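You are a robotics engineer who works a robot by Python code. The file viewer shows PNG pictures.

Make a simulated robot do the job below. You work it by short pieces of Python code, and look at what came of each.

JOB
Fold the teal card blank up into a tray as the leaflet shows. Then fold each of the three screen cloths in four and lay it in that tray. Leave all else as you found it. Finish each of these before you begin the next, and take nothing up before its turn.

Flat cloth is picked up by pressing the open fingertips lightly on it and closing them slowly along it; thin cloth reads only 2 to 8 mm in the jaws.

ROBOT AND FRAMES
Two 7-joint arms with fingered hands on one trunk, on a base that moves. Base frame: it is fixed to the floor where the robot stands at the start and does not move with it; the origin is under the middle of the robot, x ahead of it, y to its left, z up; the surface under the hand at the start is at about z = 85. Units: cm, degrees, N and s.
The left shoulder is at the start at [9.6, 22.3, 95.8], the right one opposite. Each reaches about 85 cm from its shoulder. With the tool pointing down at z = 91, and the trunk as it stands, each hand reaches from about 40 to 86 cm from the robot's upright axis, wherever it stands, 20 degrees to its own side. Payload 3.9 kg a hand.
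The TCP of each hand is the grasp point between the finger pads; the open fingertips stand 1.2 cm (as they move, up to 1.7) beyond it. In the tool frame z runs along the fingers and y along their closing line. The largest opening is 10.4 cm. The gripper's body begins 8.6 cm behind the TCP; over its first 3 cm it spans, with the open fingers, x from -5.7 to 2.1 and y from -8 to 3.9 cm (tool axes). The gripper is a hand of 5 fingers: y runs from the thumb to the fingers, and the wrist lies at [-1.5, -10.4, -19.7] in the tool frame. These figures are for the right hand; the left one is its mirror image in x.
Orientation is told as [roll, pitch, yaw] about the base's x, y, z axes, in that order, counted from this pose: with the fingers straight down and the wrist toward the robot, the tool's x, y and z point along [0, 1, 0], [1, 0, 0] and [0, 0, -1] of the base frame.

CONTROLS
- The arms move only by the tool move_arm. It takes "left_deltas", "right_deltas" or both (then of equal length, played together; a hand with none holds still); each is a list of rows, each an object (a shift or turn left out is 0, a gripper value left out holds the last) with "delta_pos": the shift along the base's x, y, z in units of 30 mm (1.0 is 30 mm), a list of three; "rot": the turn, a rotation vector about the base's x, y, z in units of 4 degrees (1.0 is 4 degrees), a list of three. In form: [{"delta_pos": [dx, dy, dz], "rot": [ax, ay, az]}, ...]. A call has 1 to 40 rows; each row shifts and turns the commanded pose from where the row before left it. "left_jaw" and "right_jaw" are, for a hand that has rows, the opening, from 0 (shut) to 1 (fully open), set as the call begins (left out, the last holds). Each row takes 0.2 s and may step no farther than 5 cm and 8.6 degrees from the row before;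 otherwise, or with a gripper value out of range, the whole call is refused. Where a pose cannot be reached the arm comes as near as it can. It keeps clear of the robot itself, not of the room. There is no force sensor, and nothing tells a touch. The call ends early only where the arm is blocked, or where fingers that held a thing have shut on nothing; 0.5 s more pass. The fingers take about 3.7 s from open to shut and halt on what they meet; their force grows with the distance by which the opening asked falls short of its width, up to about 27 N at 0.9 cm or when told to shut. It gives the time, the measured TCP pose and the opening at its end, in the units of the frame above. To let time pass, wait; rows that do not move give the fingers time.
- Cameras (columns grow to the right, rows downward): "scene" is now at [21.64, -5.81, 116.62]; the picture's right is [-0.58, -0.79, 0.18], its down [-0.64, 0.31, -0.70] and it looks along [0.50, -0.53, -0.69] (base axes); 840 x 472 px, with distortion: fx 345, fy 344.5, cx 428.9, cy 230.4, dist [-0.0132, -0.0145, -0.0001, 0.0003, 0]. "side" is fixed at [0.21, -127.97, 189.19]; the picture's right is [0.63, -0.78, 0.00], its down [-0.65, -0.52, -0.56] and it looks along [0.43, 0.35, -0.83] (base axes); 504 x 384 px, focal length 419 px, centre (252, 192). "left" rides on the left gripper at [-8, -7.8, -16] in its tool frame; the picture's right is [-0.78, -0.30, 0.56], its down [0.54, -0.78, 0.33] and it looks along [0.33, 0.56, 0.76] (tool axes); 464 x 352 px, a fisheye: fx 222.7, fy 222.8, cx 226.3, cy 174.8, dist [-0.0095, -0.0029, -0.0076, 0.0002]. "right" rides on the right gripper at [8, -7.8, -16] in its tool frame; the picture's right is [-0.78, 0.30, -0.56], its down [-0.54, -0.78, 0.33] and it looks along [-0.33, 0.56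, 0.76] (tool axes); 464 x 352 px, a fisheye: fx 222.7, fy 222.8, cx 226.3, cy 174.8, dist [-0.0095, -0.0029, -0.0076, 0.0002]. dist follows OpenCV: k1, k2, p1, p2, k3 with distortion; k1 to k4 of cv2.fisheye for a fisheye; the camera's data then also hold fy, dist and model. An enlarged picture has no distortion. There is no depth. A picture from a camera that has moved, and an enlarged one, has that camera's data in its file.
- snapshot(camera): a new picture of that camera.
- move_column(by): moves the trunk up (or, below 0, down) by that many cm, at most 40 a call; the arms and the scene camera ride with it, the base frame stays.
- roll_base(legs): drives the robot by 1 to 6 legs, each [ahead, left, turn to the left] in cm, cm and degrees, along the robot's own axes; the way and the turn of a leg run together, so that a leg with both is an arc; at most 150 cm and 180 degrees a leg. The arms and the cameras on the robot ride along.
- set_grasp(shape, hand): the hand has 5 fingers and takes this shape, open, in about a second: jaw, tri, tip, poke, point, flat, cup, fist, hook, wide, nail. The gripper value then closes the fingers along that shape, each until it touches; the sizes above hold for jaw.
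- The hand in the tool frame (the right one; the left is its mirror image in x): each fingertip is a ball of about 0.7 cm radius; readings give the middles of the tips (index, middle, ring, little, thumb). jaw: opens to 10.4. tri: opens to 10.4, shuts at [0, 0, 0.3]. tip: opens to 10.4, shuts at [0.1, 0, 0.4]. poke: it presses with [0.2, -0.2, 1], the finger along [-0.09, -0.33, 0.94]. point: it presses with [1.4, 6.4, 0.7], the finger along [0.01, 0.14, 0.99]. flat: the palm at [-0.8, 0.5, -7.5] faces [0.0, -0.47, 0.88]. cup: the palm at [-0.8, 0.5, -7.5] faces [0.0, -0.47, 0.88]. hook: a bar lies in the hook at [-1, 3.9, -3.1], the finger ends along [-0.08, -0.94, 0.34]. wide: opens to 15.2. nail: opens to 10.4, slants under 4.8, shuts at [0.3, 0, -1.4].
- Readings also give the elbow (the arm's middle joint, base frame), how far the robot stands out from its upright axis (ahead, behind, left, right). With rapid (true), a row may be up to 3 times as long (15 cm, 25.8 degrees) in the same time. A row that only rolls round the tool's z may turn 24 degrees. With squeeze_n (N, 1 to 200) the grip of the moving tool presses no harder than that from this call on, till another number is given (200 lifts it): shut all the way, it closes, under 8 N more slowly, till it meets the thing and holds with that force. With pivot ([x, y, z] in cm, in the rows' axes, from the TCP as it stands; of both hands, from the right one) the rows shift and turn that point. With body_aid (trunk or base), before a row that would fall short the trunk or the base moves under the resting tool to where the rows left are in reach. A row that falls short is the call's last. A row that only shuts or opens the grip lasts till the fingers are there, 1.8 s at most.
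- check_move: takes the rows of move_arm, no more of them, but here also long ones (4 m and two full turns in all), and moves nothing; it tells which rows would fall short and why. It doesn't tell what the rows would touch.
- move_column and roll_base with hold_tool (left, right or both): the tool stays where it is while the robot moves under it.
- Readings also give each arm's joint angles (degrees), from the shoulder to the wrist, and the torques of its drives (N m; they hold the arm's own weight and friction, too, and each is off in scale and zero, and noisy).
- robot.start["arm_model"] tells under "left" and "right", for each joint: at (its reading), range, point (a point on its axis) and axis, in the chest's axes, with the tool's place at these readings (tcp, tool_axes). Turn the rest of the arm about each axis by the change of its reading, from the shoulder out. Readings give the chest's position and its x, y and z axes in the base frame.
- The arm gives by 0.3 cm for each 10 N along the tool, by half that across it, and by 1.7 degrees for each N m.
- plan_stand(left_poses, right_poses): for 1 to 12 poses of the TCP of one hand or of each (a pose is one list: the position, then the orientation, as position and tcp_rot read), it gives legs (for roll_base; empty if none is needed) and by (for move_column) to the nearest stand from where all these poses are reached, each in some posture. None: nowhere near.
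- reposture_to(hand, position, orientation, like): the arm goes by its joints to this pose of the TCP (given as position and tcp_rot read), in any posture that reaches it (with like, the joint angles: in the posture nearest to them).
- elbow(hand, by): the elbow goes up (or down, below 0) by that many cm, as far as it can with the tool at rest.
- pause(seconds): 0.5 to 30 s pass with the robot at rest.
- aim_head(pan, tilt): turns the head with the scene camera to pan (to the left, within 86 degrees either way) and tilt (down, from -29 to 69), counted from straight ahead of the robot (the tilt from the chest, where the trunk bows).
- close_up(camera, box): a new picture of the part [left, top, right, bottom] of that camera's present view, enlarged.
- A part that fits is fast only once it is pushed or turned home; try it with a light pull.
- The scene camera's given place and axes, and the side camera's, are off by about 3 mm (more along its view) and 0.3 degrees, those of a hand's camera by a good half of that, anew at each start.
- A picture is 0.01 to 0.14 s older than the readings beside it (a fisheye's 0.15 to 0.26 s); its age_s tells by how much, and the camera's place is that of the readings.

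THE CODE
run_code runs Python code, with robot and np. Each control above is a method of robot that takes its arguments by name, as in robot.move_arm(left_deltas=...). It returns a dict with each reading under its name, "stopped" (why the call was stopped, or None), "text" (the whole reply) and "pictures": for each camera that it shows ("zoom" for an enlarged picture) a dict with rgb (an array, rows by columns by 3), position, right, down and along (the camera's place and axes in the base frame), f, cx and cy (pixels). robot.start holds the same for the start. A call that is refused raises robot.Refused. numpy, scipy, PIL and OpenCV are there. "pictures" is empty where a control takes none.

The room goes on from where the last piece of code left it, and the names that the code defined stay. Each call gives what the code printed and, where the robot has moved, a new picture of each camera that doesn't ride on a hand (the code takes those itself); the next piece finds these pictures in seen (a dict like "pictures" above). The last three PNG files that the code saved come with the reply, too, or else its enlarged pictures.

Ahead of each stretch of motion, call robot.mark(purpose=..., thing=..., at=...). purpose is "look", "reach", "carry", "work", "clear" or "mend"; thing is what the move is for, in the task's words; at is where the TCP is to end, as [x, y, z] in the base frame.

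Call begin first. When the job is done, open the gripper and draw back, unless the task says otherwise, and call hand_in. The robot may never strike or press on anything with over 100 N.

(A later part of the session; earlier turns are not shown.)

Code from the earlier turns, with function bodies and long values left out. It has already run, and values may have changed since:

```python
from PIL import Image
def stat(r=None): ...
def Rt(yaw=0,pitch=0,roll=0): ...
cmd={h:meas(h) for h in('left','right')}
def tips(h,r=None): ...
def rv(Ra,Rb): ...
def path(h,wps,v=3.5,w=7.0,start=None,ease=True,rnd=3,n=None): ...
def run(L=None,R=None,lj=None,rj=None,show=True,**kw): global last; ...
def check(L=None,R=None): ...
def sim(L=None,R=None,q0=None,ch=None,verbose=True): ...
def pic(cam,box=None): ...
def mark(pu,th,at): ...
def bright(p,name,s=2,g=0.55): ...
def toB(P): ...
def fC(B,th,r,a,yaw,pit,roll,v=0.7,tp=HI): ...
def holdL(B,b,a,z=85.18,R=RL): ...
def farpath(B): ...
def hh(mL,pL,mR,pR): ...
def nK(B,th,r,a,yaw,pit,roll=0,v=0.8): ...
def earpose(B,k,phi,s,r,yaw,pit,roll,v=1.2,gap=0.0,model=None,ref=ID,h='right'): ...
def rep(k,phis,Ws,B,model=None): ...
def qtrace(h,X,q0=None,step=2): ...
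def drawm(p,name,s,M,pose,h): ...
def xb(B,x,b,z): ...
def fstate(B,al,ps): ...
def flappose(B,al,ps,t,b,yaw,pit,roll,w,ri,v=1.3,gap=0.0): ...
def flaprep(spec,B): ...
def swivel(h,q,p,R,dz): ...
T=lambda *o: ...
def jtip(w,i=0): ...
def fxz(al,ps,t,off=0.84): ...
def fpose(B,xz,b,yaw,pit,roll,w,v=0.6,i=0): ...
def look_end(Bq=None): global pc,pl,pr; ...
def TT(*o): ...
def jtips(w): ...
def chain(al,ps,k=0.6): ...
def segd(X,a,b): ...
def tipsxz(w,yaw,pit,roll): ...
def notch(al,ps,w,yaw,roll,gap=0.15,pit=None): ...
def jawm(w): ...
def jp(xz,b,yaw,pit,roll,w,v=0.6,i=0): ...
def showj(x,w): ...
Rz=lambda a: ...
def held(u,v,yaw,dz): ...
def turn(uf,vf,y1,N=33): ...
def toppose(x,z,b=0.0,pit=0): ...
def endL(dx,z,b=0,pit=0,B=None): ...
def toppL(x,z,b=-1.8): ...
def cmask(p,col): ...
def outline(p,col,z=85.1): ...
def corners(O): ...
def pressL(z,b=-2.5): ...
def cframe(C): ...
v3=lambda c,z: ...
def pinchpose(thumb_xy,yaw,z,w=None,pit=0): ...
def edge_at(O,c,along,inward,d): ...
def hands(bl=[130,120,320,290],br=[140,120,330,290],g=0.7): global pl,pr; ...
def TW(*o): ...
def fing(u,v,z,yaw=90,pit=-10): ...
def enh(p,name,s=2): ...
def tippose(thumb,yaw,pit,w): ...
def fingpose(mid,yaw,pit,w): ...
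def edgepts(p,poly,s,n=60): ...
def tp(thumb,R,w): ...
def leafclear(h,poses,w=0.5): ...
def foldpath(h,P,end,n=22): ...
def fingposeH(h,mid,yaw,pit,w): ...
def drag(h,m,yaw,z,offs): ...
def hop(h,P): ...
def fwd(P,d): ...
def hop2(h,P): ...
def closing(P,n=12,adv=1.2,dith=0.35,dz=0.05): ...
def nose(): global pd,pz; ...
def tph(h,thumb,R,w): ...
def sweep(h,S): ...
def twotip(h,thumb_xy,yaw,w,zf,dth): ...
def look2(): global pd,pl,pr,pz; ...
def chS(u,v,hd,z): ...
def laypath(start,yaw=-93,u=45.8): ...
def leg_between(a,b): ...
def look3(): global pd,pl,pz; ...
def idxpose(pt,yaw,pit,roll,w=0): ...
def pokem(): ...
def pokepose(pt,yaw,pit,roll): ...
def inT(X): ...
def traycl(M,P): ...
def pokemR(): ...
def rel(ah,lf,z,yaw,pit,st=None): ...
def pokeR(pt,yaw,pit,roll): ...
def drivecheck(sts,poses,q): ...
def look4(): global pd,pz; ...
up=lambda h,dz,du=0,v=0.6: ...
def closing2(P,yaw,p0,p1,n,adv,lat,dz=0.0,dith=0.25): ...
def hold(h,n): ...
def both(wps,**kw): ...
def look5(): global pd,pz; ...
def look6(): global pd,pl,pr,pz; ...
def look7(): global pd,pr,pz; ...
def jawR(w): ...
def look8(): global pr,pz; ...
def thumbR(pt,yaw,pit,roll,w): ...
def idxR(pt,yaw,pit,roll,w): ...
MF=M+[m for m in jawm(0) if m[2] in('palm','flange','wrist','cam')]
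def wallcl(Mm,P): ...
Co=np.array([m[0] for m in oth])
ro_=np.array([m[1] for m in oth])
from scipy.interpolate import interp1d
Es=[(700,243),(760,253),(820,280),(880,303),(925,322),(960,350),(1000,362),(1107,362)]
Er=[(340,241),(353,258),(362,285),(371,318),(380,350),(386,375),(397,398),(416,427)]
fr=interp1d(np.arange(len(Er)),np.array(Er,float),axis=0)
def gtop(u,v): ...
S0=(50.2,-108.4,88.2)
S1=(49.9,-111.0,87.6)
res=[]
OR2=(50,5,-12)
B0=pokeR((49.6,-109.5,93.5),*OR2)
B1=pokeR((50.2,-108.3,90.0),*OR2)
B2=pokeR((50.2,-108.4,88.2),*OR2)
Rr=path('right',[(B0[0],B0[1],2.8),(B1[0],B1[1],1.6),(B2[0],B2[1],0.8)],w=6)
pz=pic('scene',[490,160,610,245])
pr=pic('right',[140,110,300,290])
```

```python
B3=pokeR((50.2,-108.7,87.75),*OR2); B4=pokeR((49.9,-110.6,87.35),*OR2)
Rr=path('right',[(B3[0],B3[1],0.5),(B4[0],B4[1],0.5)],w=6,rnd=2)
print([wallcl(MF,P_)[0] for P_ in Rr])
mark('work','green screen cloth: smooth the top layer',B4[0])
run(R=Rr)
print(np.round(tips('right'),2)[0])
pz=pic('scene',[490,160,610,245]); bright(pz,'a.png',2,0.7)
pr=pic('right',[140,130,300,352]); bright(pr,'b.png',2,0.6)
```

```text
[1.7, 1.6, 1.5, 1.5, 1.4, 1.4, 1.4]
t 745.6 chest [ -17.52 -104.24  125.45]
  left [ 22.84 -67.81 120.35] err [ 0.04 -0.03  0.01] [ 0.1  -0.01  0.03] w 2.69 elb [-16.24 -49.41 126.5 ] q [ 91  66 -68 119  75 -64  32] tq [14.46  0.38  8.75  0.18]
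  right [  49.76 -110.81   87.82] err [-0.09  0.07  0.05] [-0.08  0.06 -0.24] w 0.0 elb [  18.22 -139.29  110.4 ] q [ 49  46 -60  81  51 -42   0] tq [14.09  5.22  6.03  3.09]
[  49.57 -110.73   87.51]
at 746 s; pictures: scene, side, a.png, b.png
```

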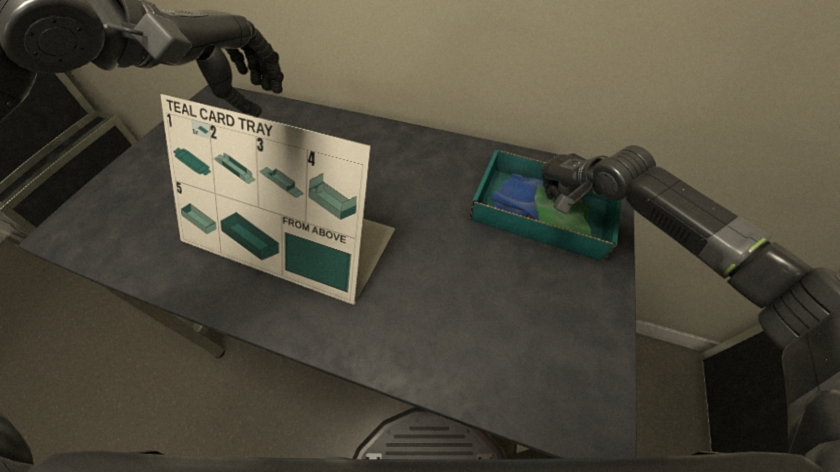

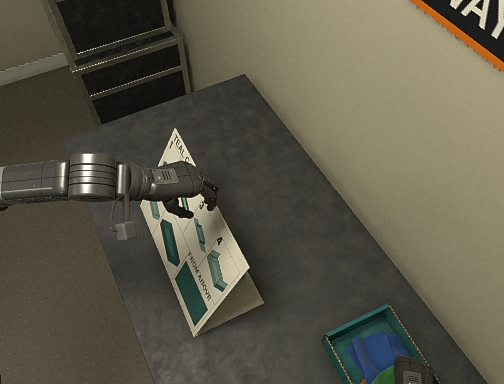

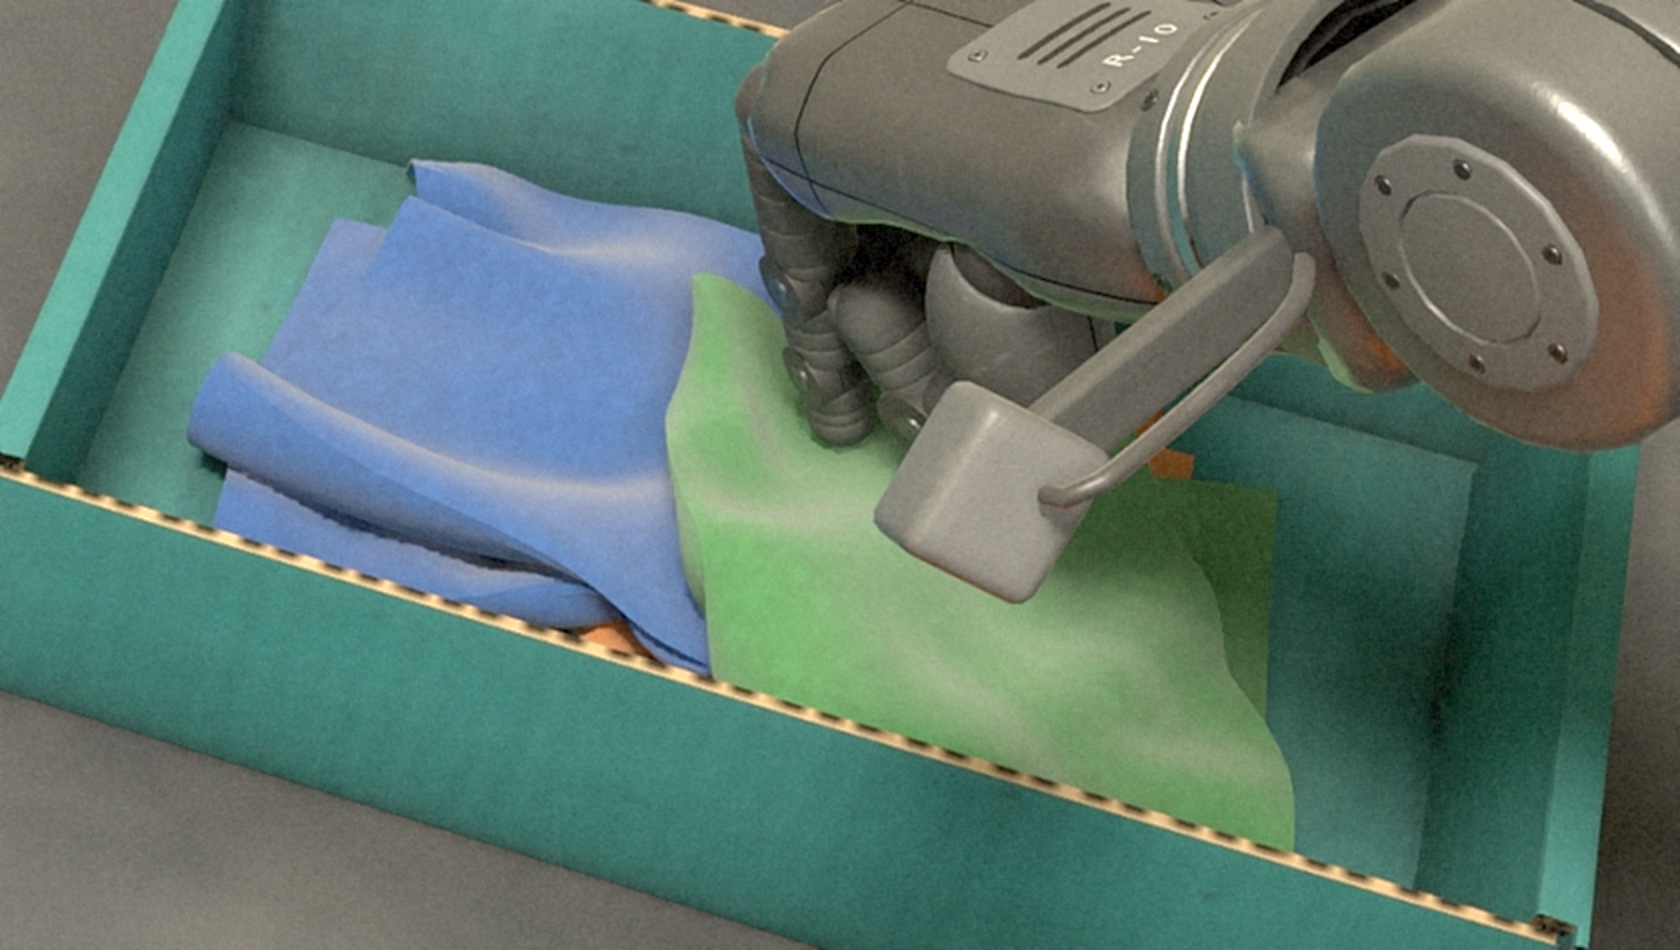

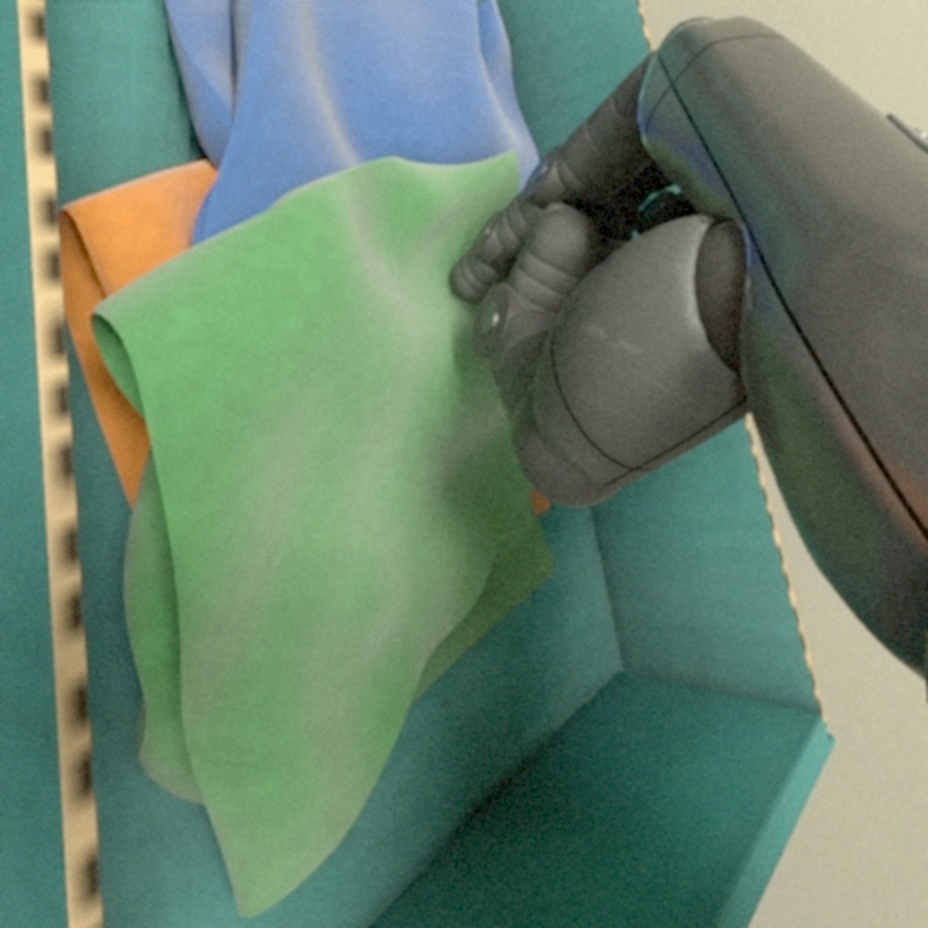

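```python
pz3=pic('scene',[555,180,595,215]); bright(pz3,'c.png',1.5,0.5)
pr3=pic('right',[205,205,285,290]); bright(pr3,'d.png',2,0.5)
ps=pic('side',[370,345,440,384]); bright(ps,'e.png',2,0.6)
```

```text
at 746 s; pictures: c.png, d.png, e.png
```

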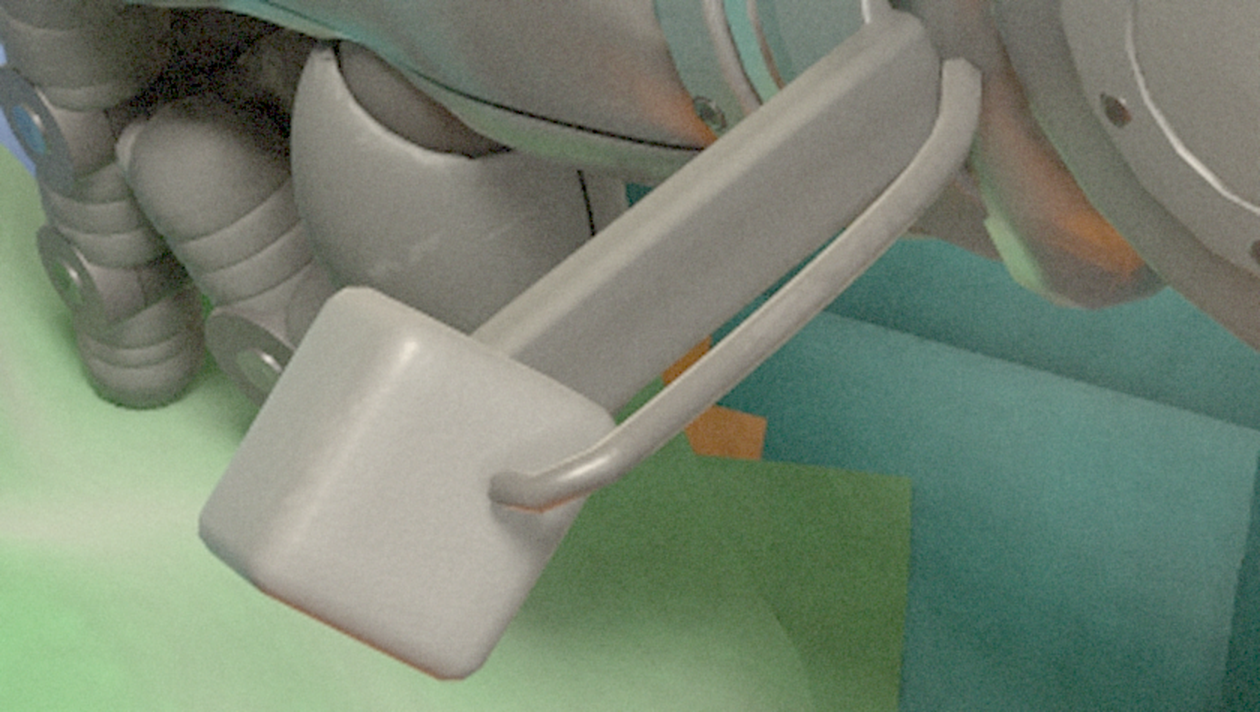

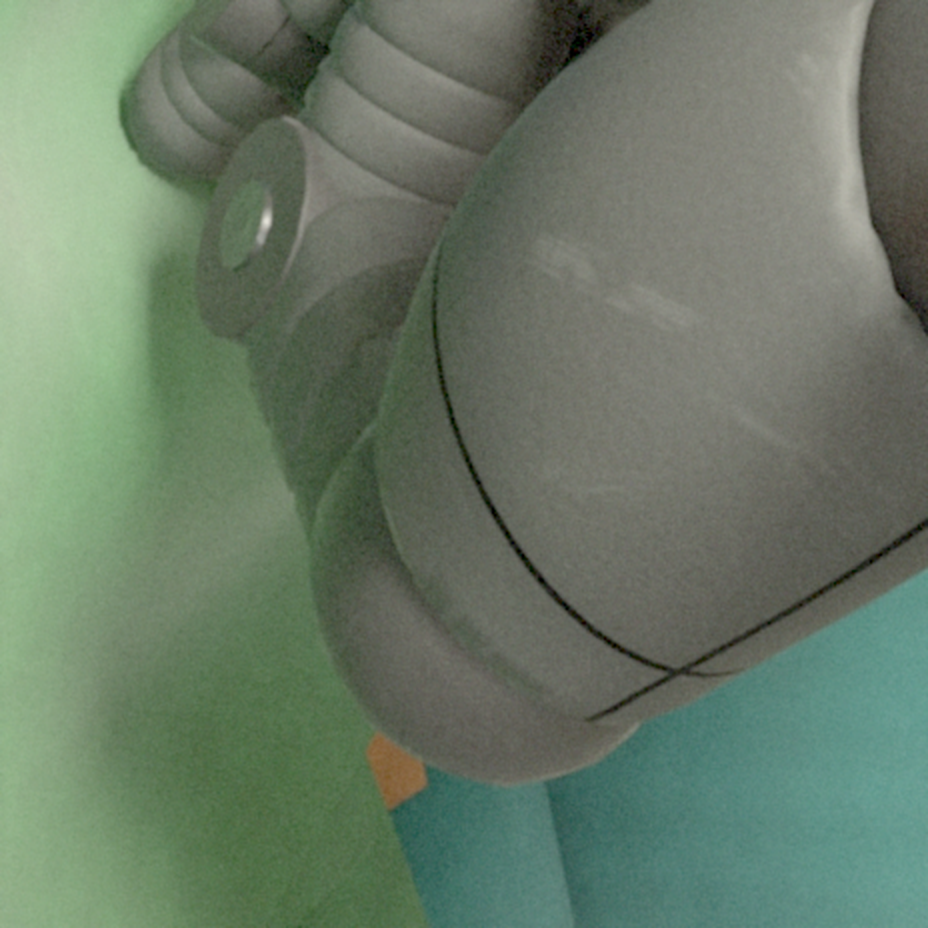

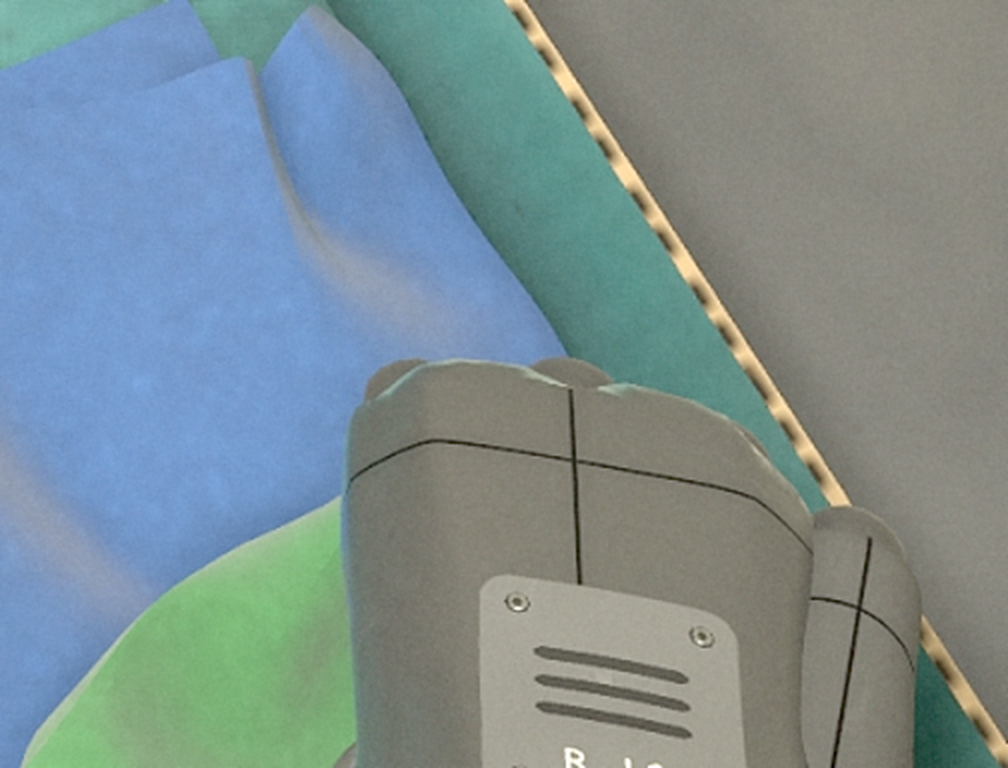

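```python
C1=pokeR((50.1,-112.0,87.55),50,6,-14); C2_=pokeR((50.6,-114.3,87.05),50,8,-18); C3=pokeR((50.7,-116.2,87.05),50,9,-20); C4_=pokeR((50.5,-117.2,89.5),50,8,-19); C5=pokeR((49.5,-118,94),48,5,-15); C6=(np.array([46,-120,104.]),Rt(43,-8,0))
Rr=path('right',[(C1[0],C1[1],0.6),(C2_[0],C2_[1],0.6),(C3[0],C3[1],0.6),(C4_[0],C4_[1],1.2),(C5[0],C5[1],2.2),(C6[0],C6[1],3)],w=6,rnd=2)
print([wallcl(MF,P_) for P_ in Rr]); sim(R=Rr)
assert min(wallcl(MF,P_)[0] for P_ in Rr)>0.9
mark('work','green screen cloth: smooth the top layer',C6[0])
run(R=Rr)
pz=pic('scene',[490,160,610,245]); bright(pz,'a.png',2,0.7)
pr=pic('right',[110,80,330,300]); bright(pr,'b.png',2,0.6)
pr3=pic('right',[170,155,230,220]); bright(pr3,'d.png',2,0.7)
```

```text
[(1.4, 'curl'), (1.5, 'curl'), (1.6, 'curl'), (1.5, 'curlP'), (1.4, 'curl'), (1.3, 'curl'), (1.3, 'curl'), (1.2, 'curl'), (1.2, 'curl'), (1.3, 'curl'), (1.5, 'curl'), (2.2, 'curl'), (3.1, 'thM'), (4.3, 'idx'), (5.3, 'idx'), (6.5, 'idx'), (8.4, 'idx'), (10.7, 'idx'), (11.9, 'idx')]
19 rows {'right -ikerr': (-0.0, 18, ''), 'right elbowbend': (80.4, 0, ''), 'right limit': (41.3, 18, 6), 'right leaflet': (29.5, 0, 'cam'), 'right wall': (16.1, 0, 'palm'), 'right table': (8.9, 8, 'palm'), 'arms': (33.6, 0, ('upper', 'upper'))}
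   right end q [ 65  59 -54  88  77 -74  -2] elbow [  17.97 -144.41  118.8 ]
t 749.9 chest [ -17.53 -104.28  125.56]
  left [ 22.84 -67.85 120.36] err [ 0.05 -0.06  0.02] [ 0.1  -0.01  0.03] w 2.69 elb [-16.24 -49.41 126.6 ] q [ 91  66 -69 119  75 -64  32] tq [14.5   0.48  9.22  0.53]
  right [  45.97 -119.99  104.08] err [-0.03  0.01  0.08] [-0.   -0.14  0.17] w 0.0 elb [  17.98 -144.61  118.7 ] q [ 64  59 -53  88  77 -74  -1] tq [14.08  4.45  6.65  1.26]
at 750 s; pictures: scene, side, a.png, b.png, d.png
```

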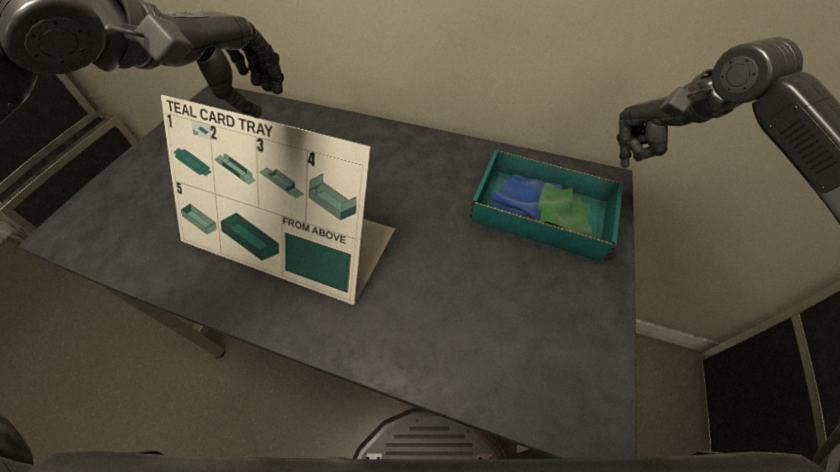

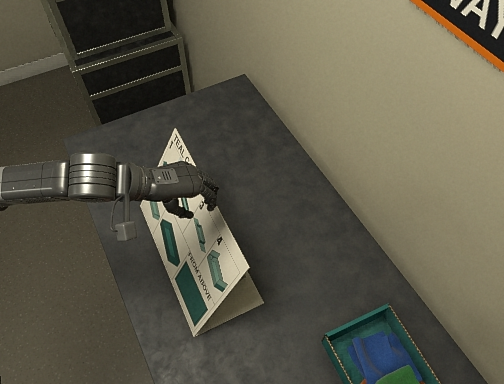

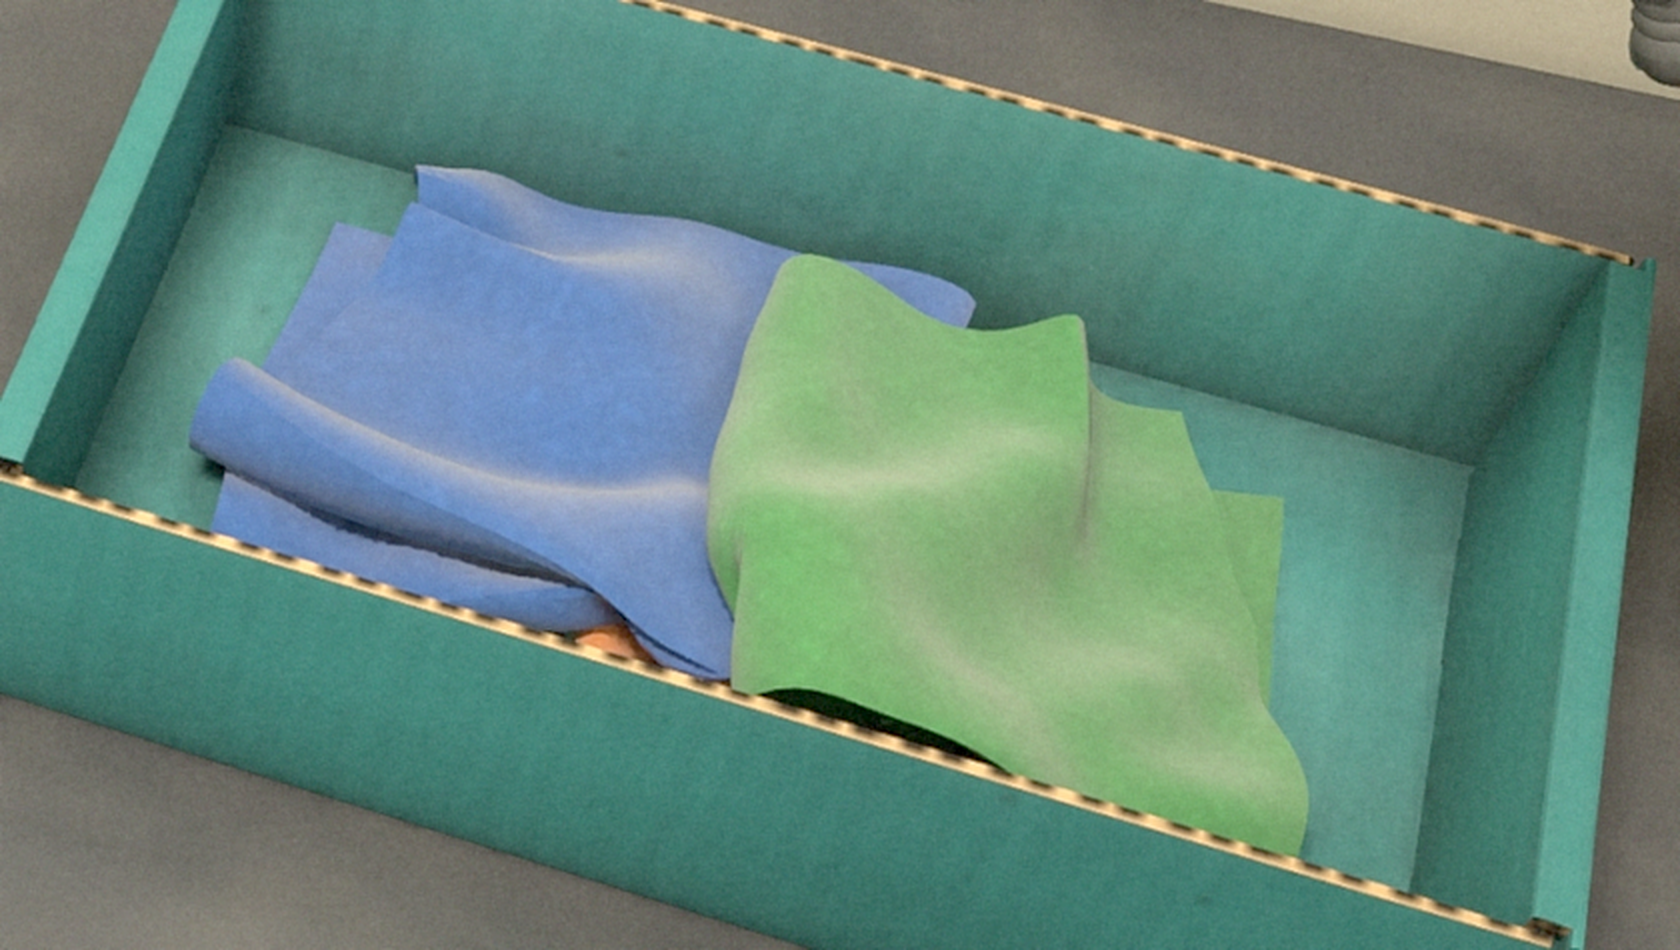

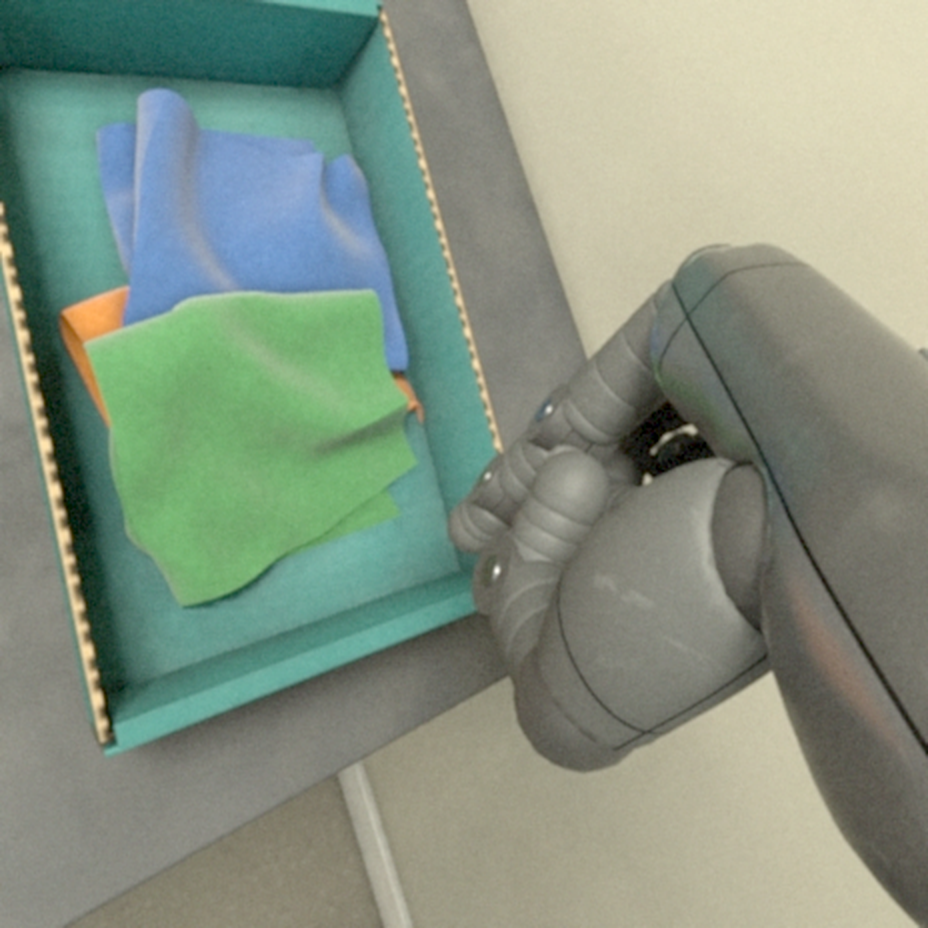

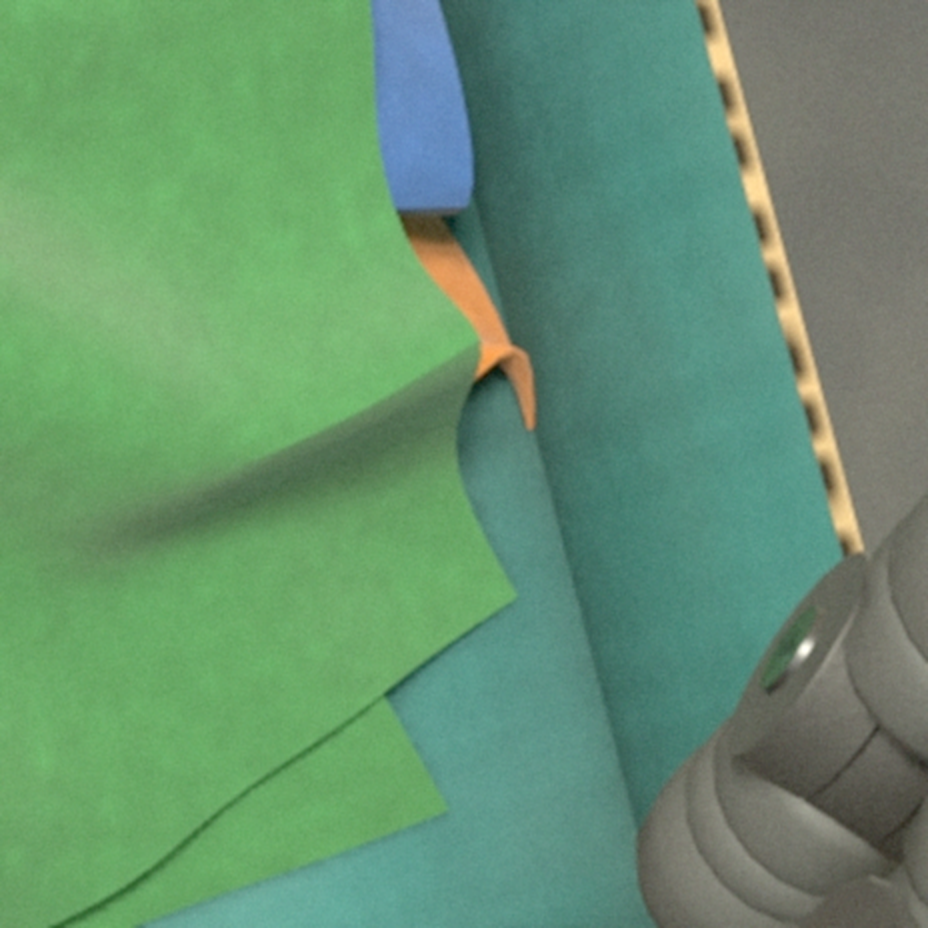

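```python
cor=np.array([0.6,0,-0.75]); Q_={}
for nm,a,b in (('low corner',(1283,498),(398,514)),('top corner',(1181,411),(417,462)),('ruck',(1076,315),(407,403)),('fold far end',(805,254),(375,291)),('fold near end',(745,692),(86,343)),
               ('blue c1',(336,222),(311,140)),('blue c2',(411,203),(322,153)),('blue c3',(417,165),(347,156)),('blue tube',(232,358),(160,90))):
    X,r=TW((pz,a,2),(pr,b,2)); Q_[nm]=X+cor; print(nm,X+cor,r)
print('green spread',np.linalg.norm(Q_['low corner']-Q_['top corner']),'blue',np.linalg.norm(Q_['blue c1']-Q_['blue c3']))
pt=pic('scene',[460,135,635,270]); bright(pt,'a.png',2,0.7)
pl=pic('scene',[150,85,400,310]); bright(pl,'b.png',2,0.9)
ps=pic('side',[120,110,290,345]); bright(ps,'c.png',1.5,0.9)
```

```text
low corner [  52.23 -119.79   85.29] [0.09 0.09]
top corner [  54.15 -117.65   85.16] [0.08 0.08]
ruck [  53.34 -114.75   87.84] [0.15 0.15]
fold far end [  53.45 -109.17   87.82] [0. 0.]
fold near end [  40.6  -109.45   88.82] [0.05 0.05]
blue c1 [ 54.01 -99.74  85.1 ] [0.07 0.07]
blue c2 [  53.71 -101.18   86.45] [0.05 0.05]
blue c3 [  55.35 -101.12   85.94] [0.12 0.12]
blue tube [ 46.32 -98.62  88.22] [0.12 0.12]
green spread 2.8780027797067858 blue 2.0989521195110767
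at 750 s; pictures: a.png, b.png, c.png
```

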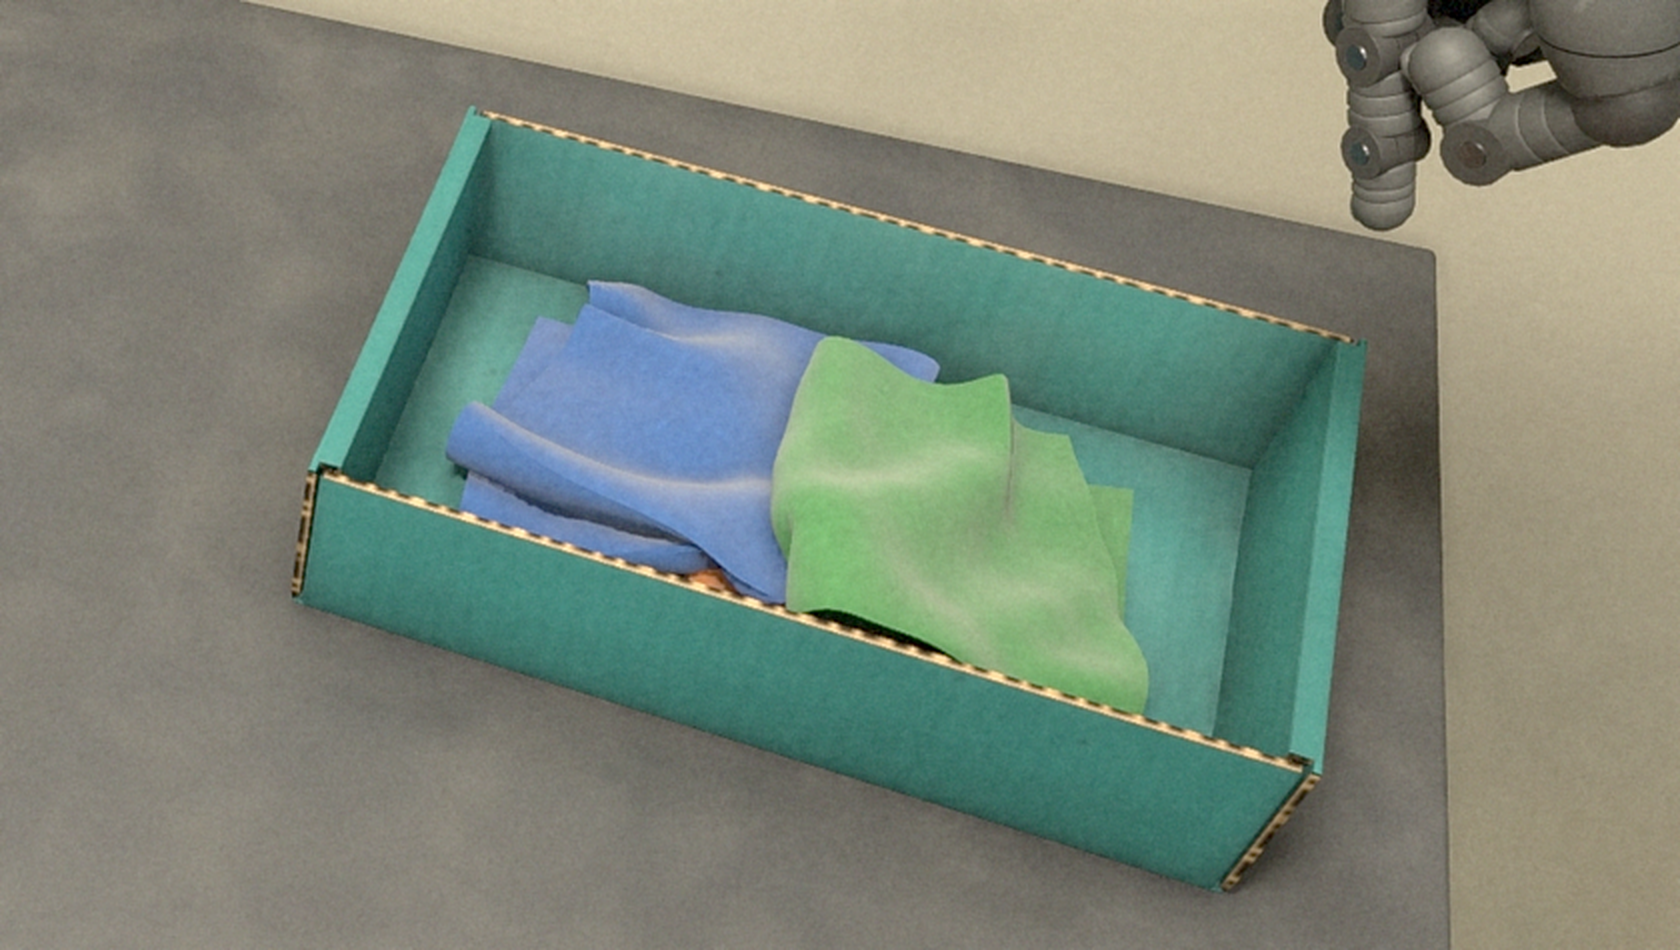

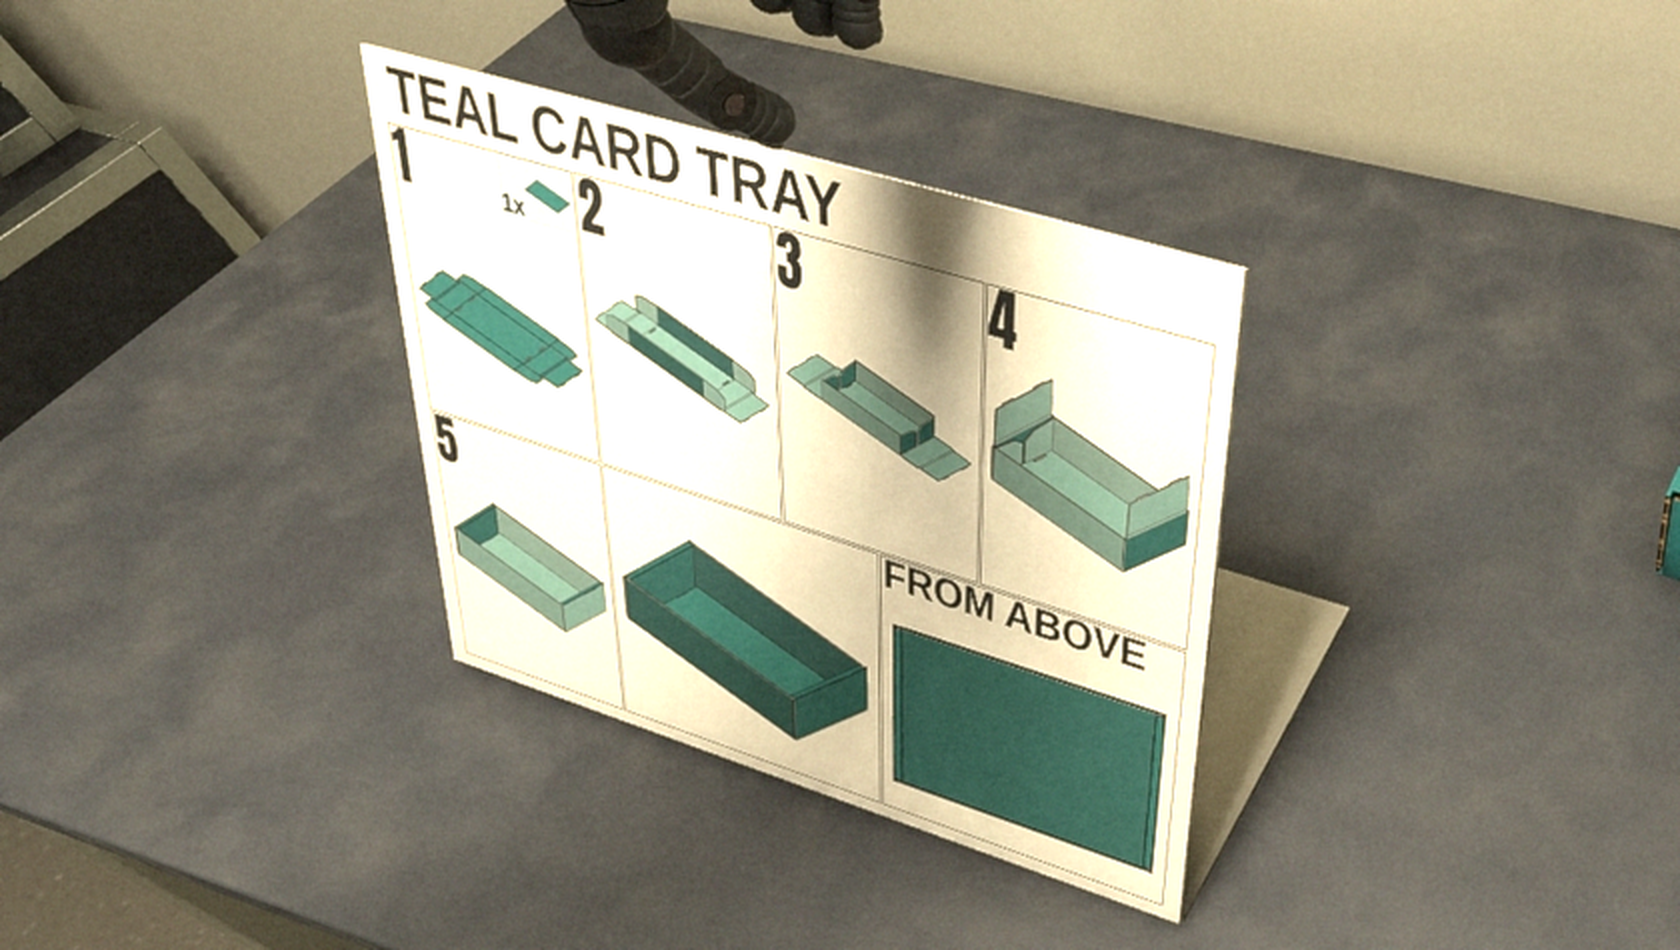

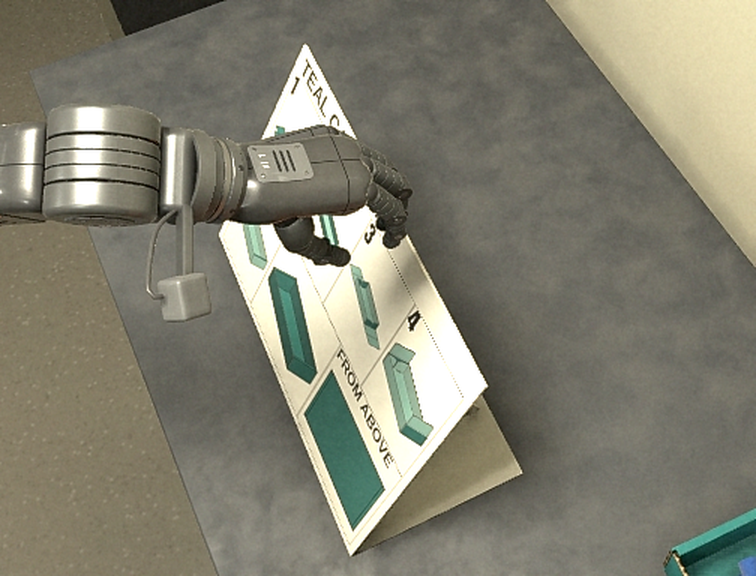

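```python
RE=(np.array([37,-122,110.]),Rt(30,0,0)); LE=(cmd['left'][0]+np.array([-2,0,4.]),cmd['left'][1])
Rr=path('right',[RE],v=2.0,w=4); Lr=path('left',[LE],v=0.8,n=len(Rr))
sim(L=Lr,R=Rr); check(L=Lr,R=Rr)
mark('clear','hands clear of the tray',RE[0])
last=robot.set_grasp(shape='jaw',hand='right')
run(L=Lr,R=Rr,lj=1.0,rj=1.0,squeeze_n=200)
stat()
s0=np.asarray(robot.start['pictures']['side']['rgb']); s1=np.asarray(robot.snapshot(camera='side')['pictures']['side']['rgb'])
Image.fromarray(np.hstack([s0,s1])).resize((2016,768),Image.LANCZOS).save('a.png')
pt=pic('scene',[460,135,635,270]); bright(pt,'b.png',2,0.7)
pr=pic('right',[100,60,300,260]); bright(pr,'c.png',2,0.7)
```

```text
8 rows {'left -ikerr': (-0.0, 7, ''), 'left elbowbend': (119.3, 0, ''), 'left limit': (24.4, 3, 4), 'left leaflet': (17.2, 0, 'palm'), 'left wall': (45.6, 0, 'palm'), 'left table': (41.7, 0, 'fore'), 'right -ikerr': (-0.0, 7, ''), 'right elbowbend': (89.5, 0, ''), 'right limit': (26.1, 7, 4), 'right leaflet': (37.5, 0, 'cam'), 'right wall': (17.7, 0, 'palm'), 'right table': (26.0, 0, 'palm'), 'arms': (33.6, 0, ('upper', 'upper'))}
   left end q [ 96  67 -66 120  81 -69  31] elbow [-16.73 -49.21 127.74]
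   right end q [ 60  79 -48 118  74 -70  27] elbow [  10.46 -151.74  122.86]
every row is in reach
left fingertips at the last pose, as now bent (base frame): [[26.4, -94.3, 124.5], [27.3, -92.9, 124.5], [28.0, -91.4, 124.9], [28.6, -89.9, 126.1], [23.2, -91.9, 123.5]]
right fingertips at the last pose, as now bent (base frame): [[18.5, -148.7, 109.8], [18.3, -149.9, 114.8], [18.2, -151.6, 115.7], [18.1, -152.8, 116.3], [18.2, -148.4, 114.2]]
t 754.0 chest [ -17.6  -104.33  125.56]
  left [ 20.81 -67.81 124.32] err [ 0.02 -0.02 -0.02] [ 0.1  -0.01  0.03] w 10.18 elb [-16.87 -49.46 127.69] q [ 95  67 -65 119  81 -69  31] tq [13.81 -0.09  9.   -0.21]
  right [  36.93 -122.04  110.1 ] err [-0.07 -0.04  0.1 ] [-0.17 -0.1  -0.04] w 10.37 elb [  10.64 -151.87  122.7 ] q [ 59  78 -47 118  74 -71  27] tq [9.1  5.34 6.26 0.13]
t 754.0 stopped None base [ -14.87 -103.06] 18.9 chest [ -17.6  -104.33  125.56]
  left [ 20.81 -67.81 124.32] [  0.1  -14.9   -6.14] w 10.18 jaw elbow [-16.87 -49.46 127.69] q [ 95.2  67.  -65.  119.4  80.9 -69.3  30.9]
  right [  36.93 -122.04  110.1 ] [-0.2   0.   29.96] w 10.37 jaw elbow [  10.64 -151.87  122.7 ] q [ 59.3  78.4 -47.1 118.3  74.  -70.7  27.3]
at 754 s; pictures: scene, side, b.png, c.png
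```

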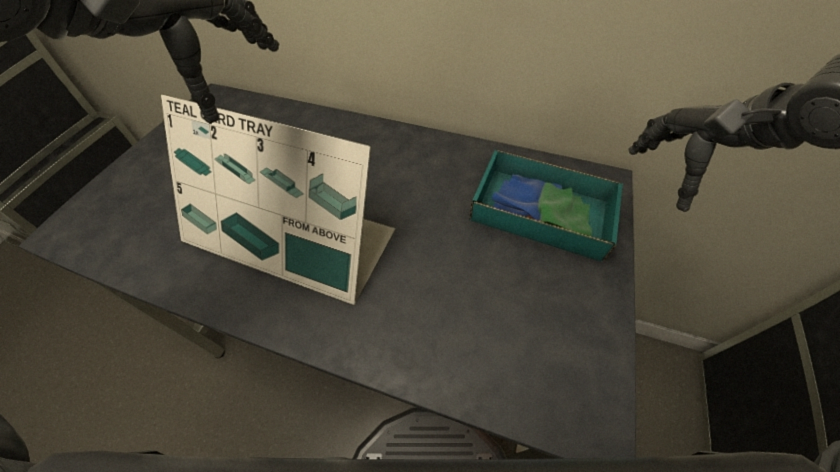

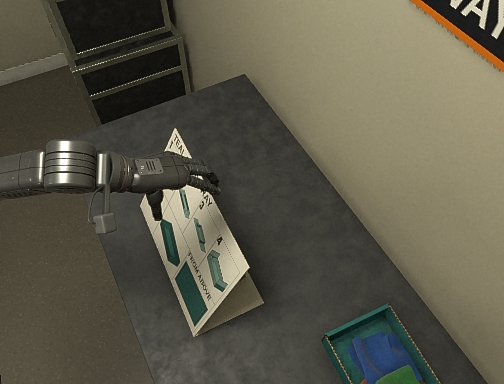

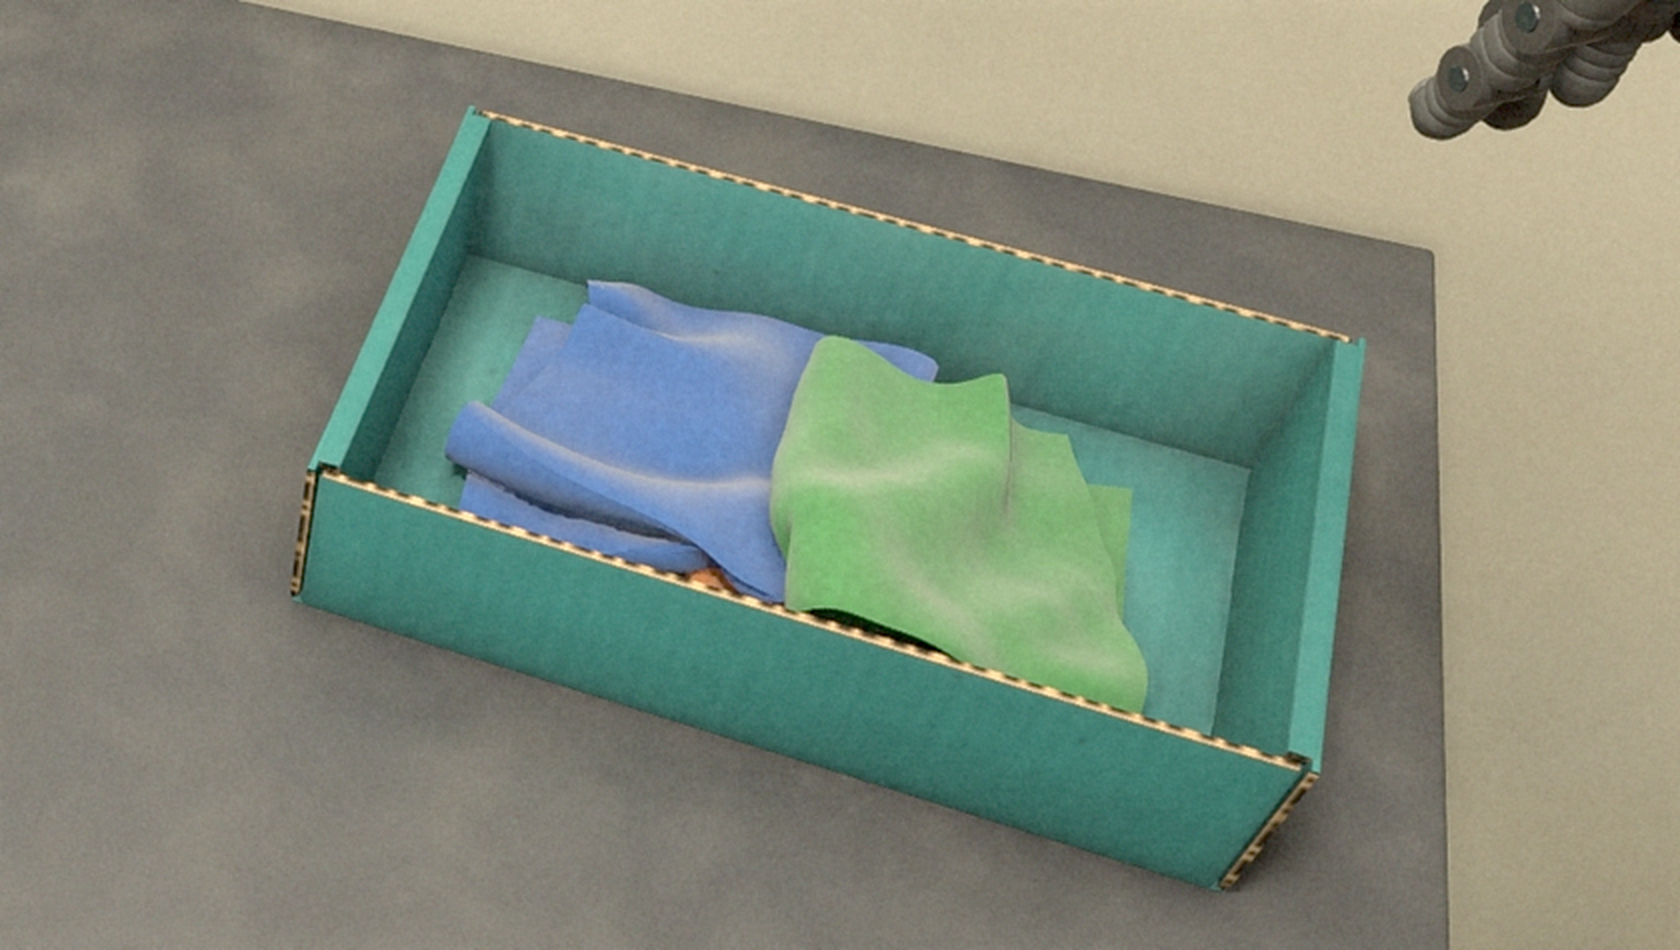

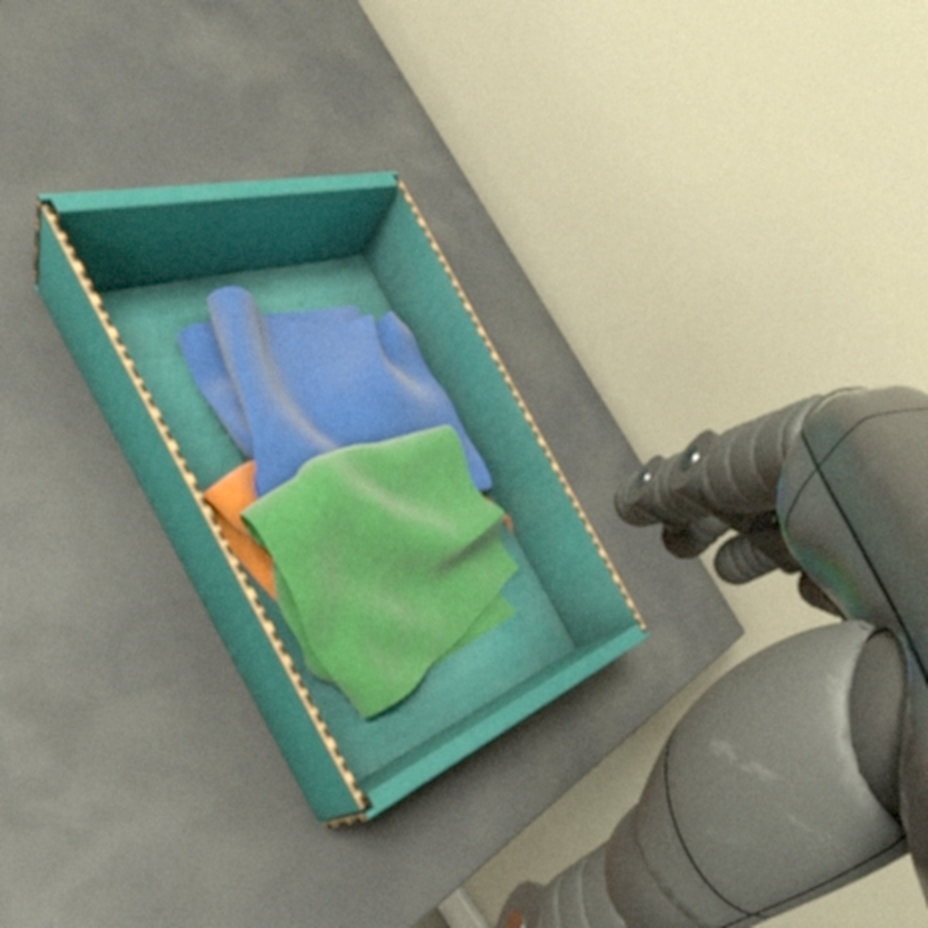

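```python
Image.fromarray(np.hstack([s0,s1])).resize((1512,576),Image.LANCZOS).save('cmp.png')
```

```text
at 754 s; pictures: cmp.png
```

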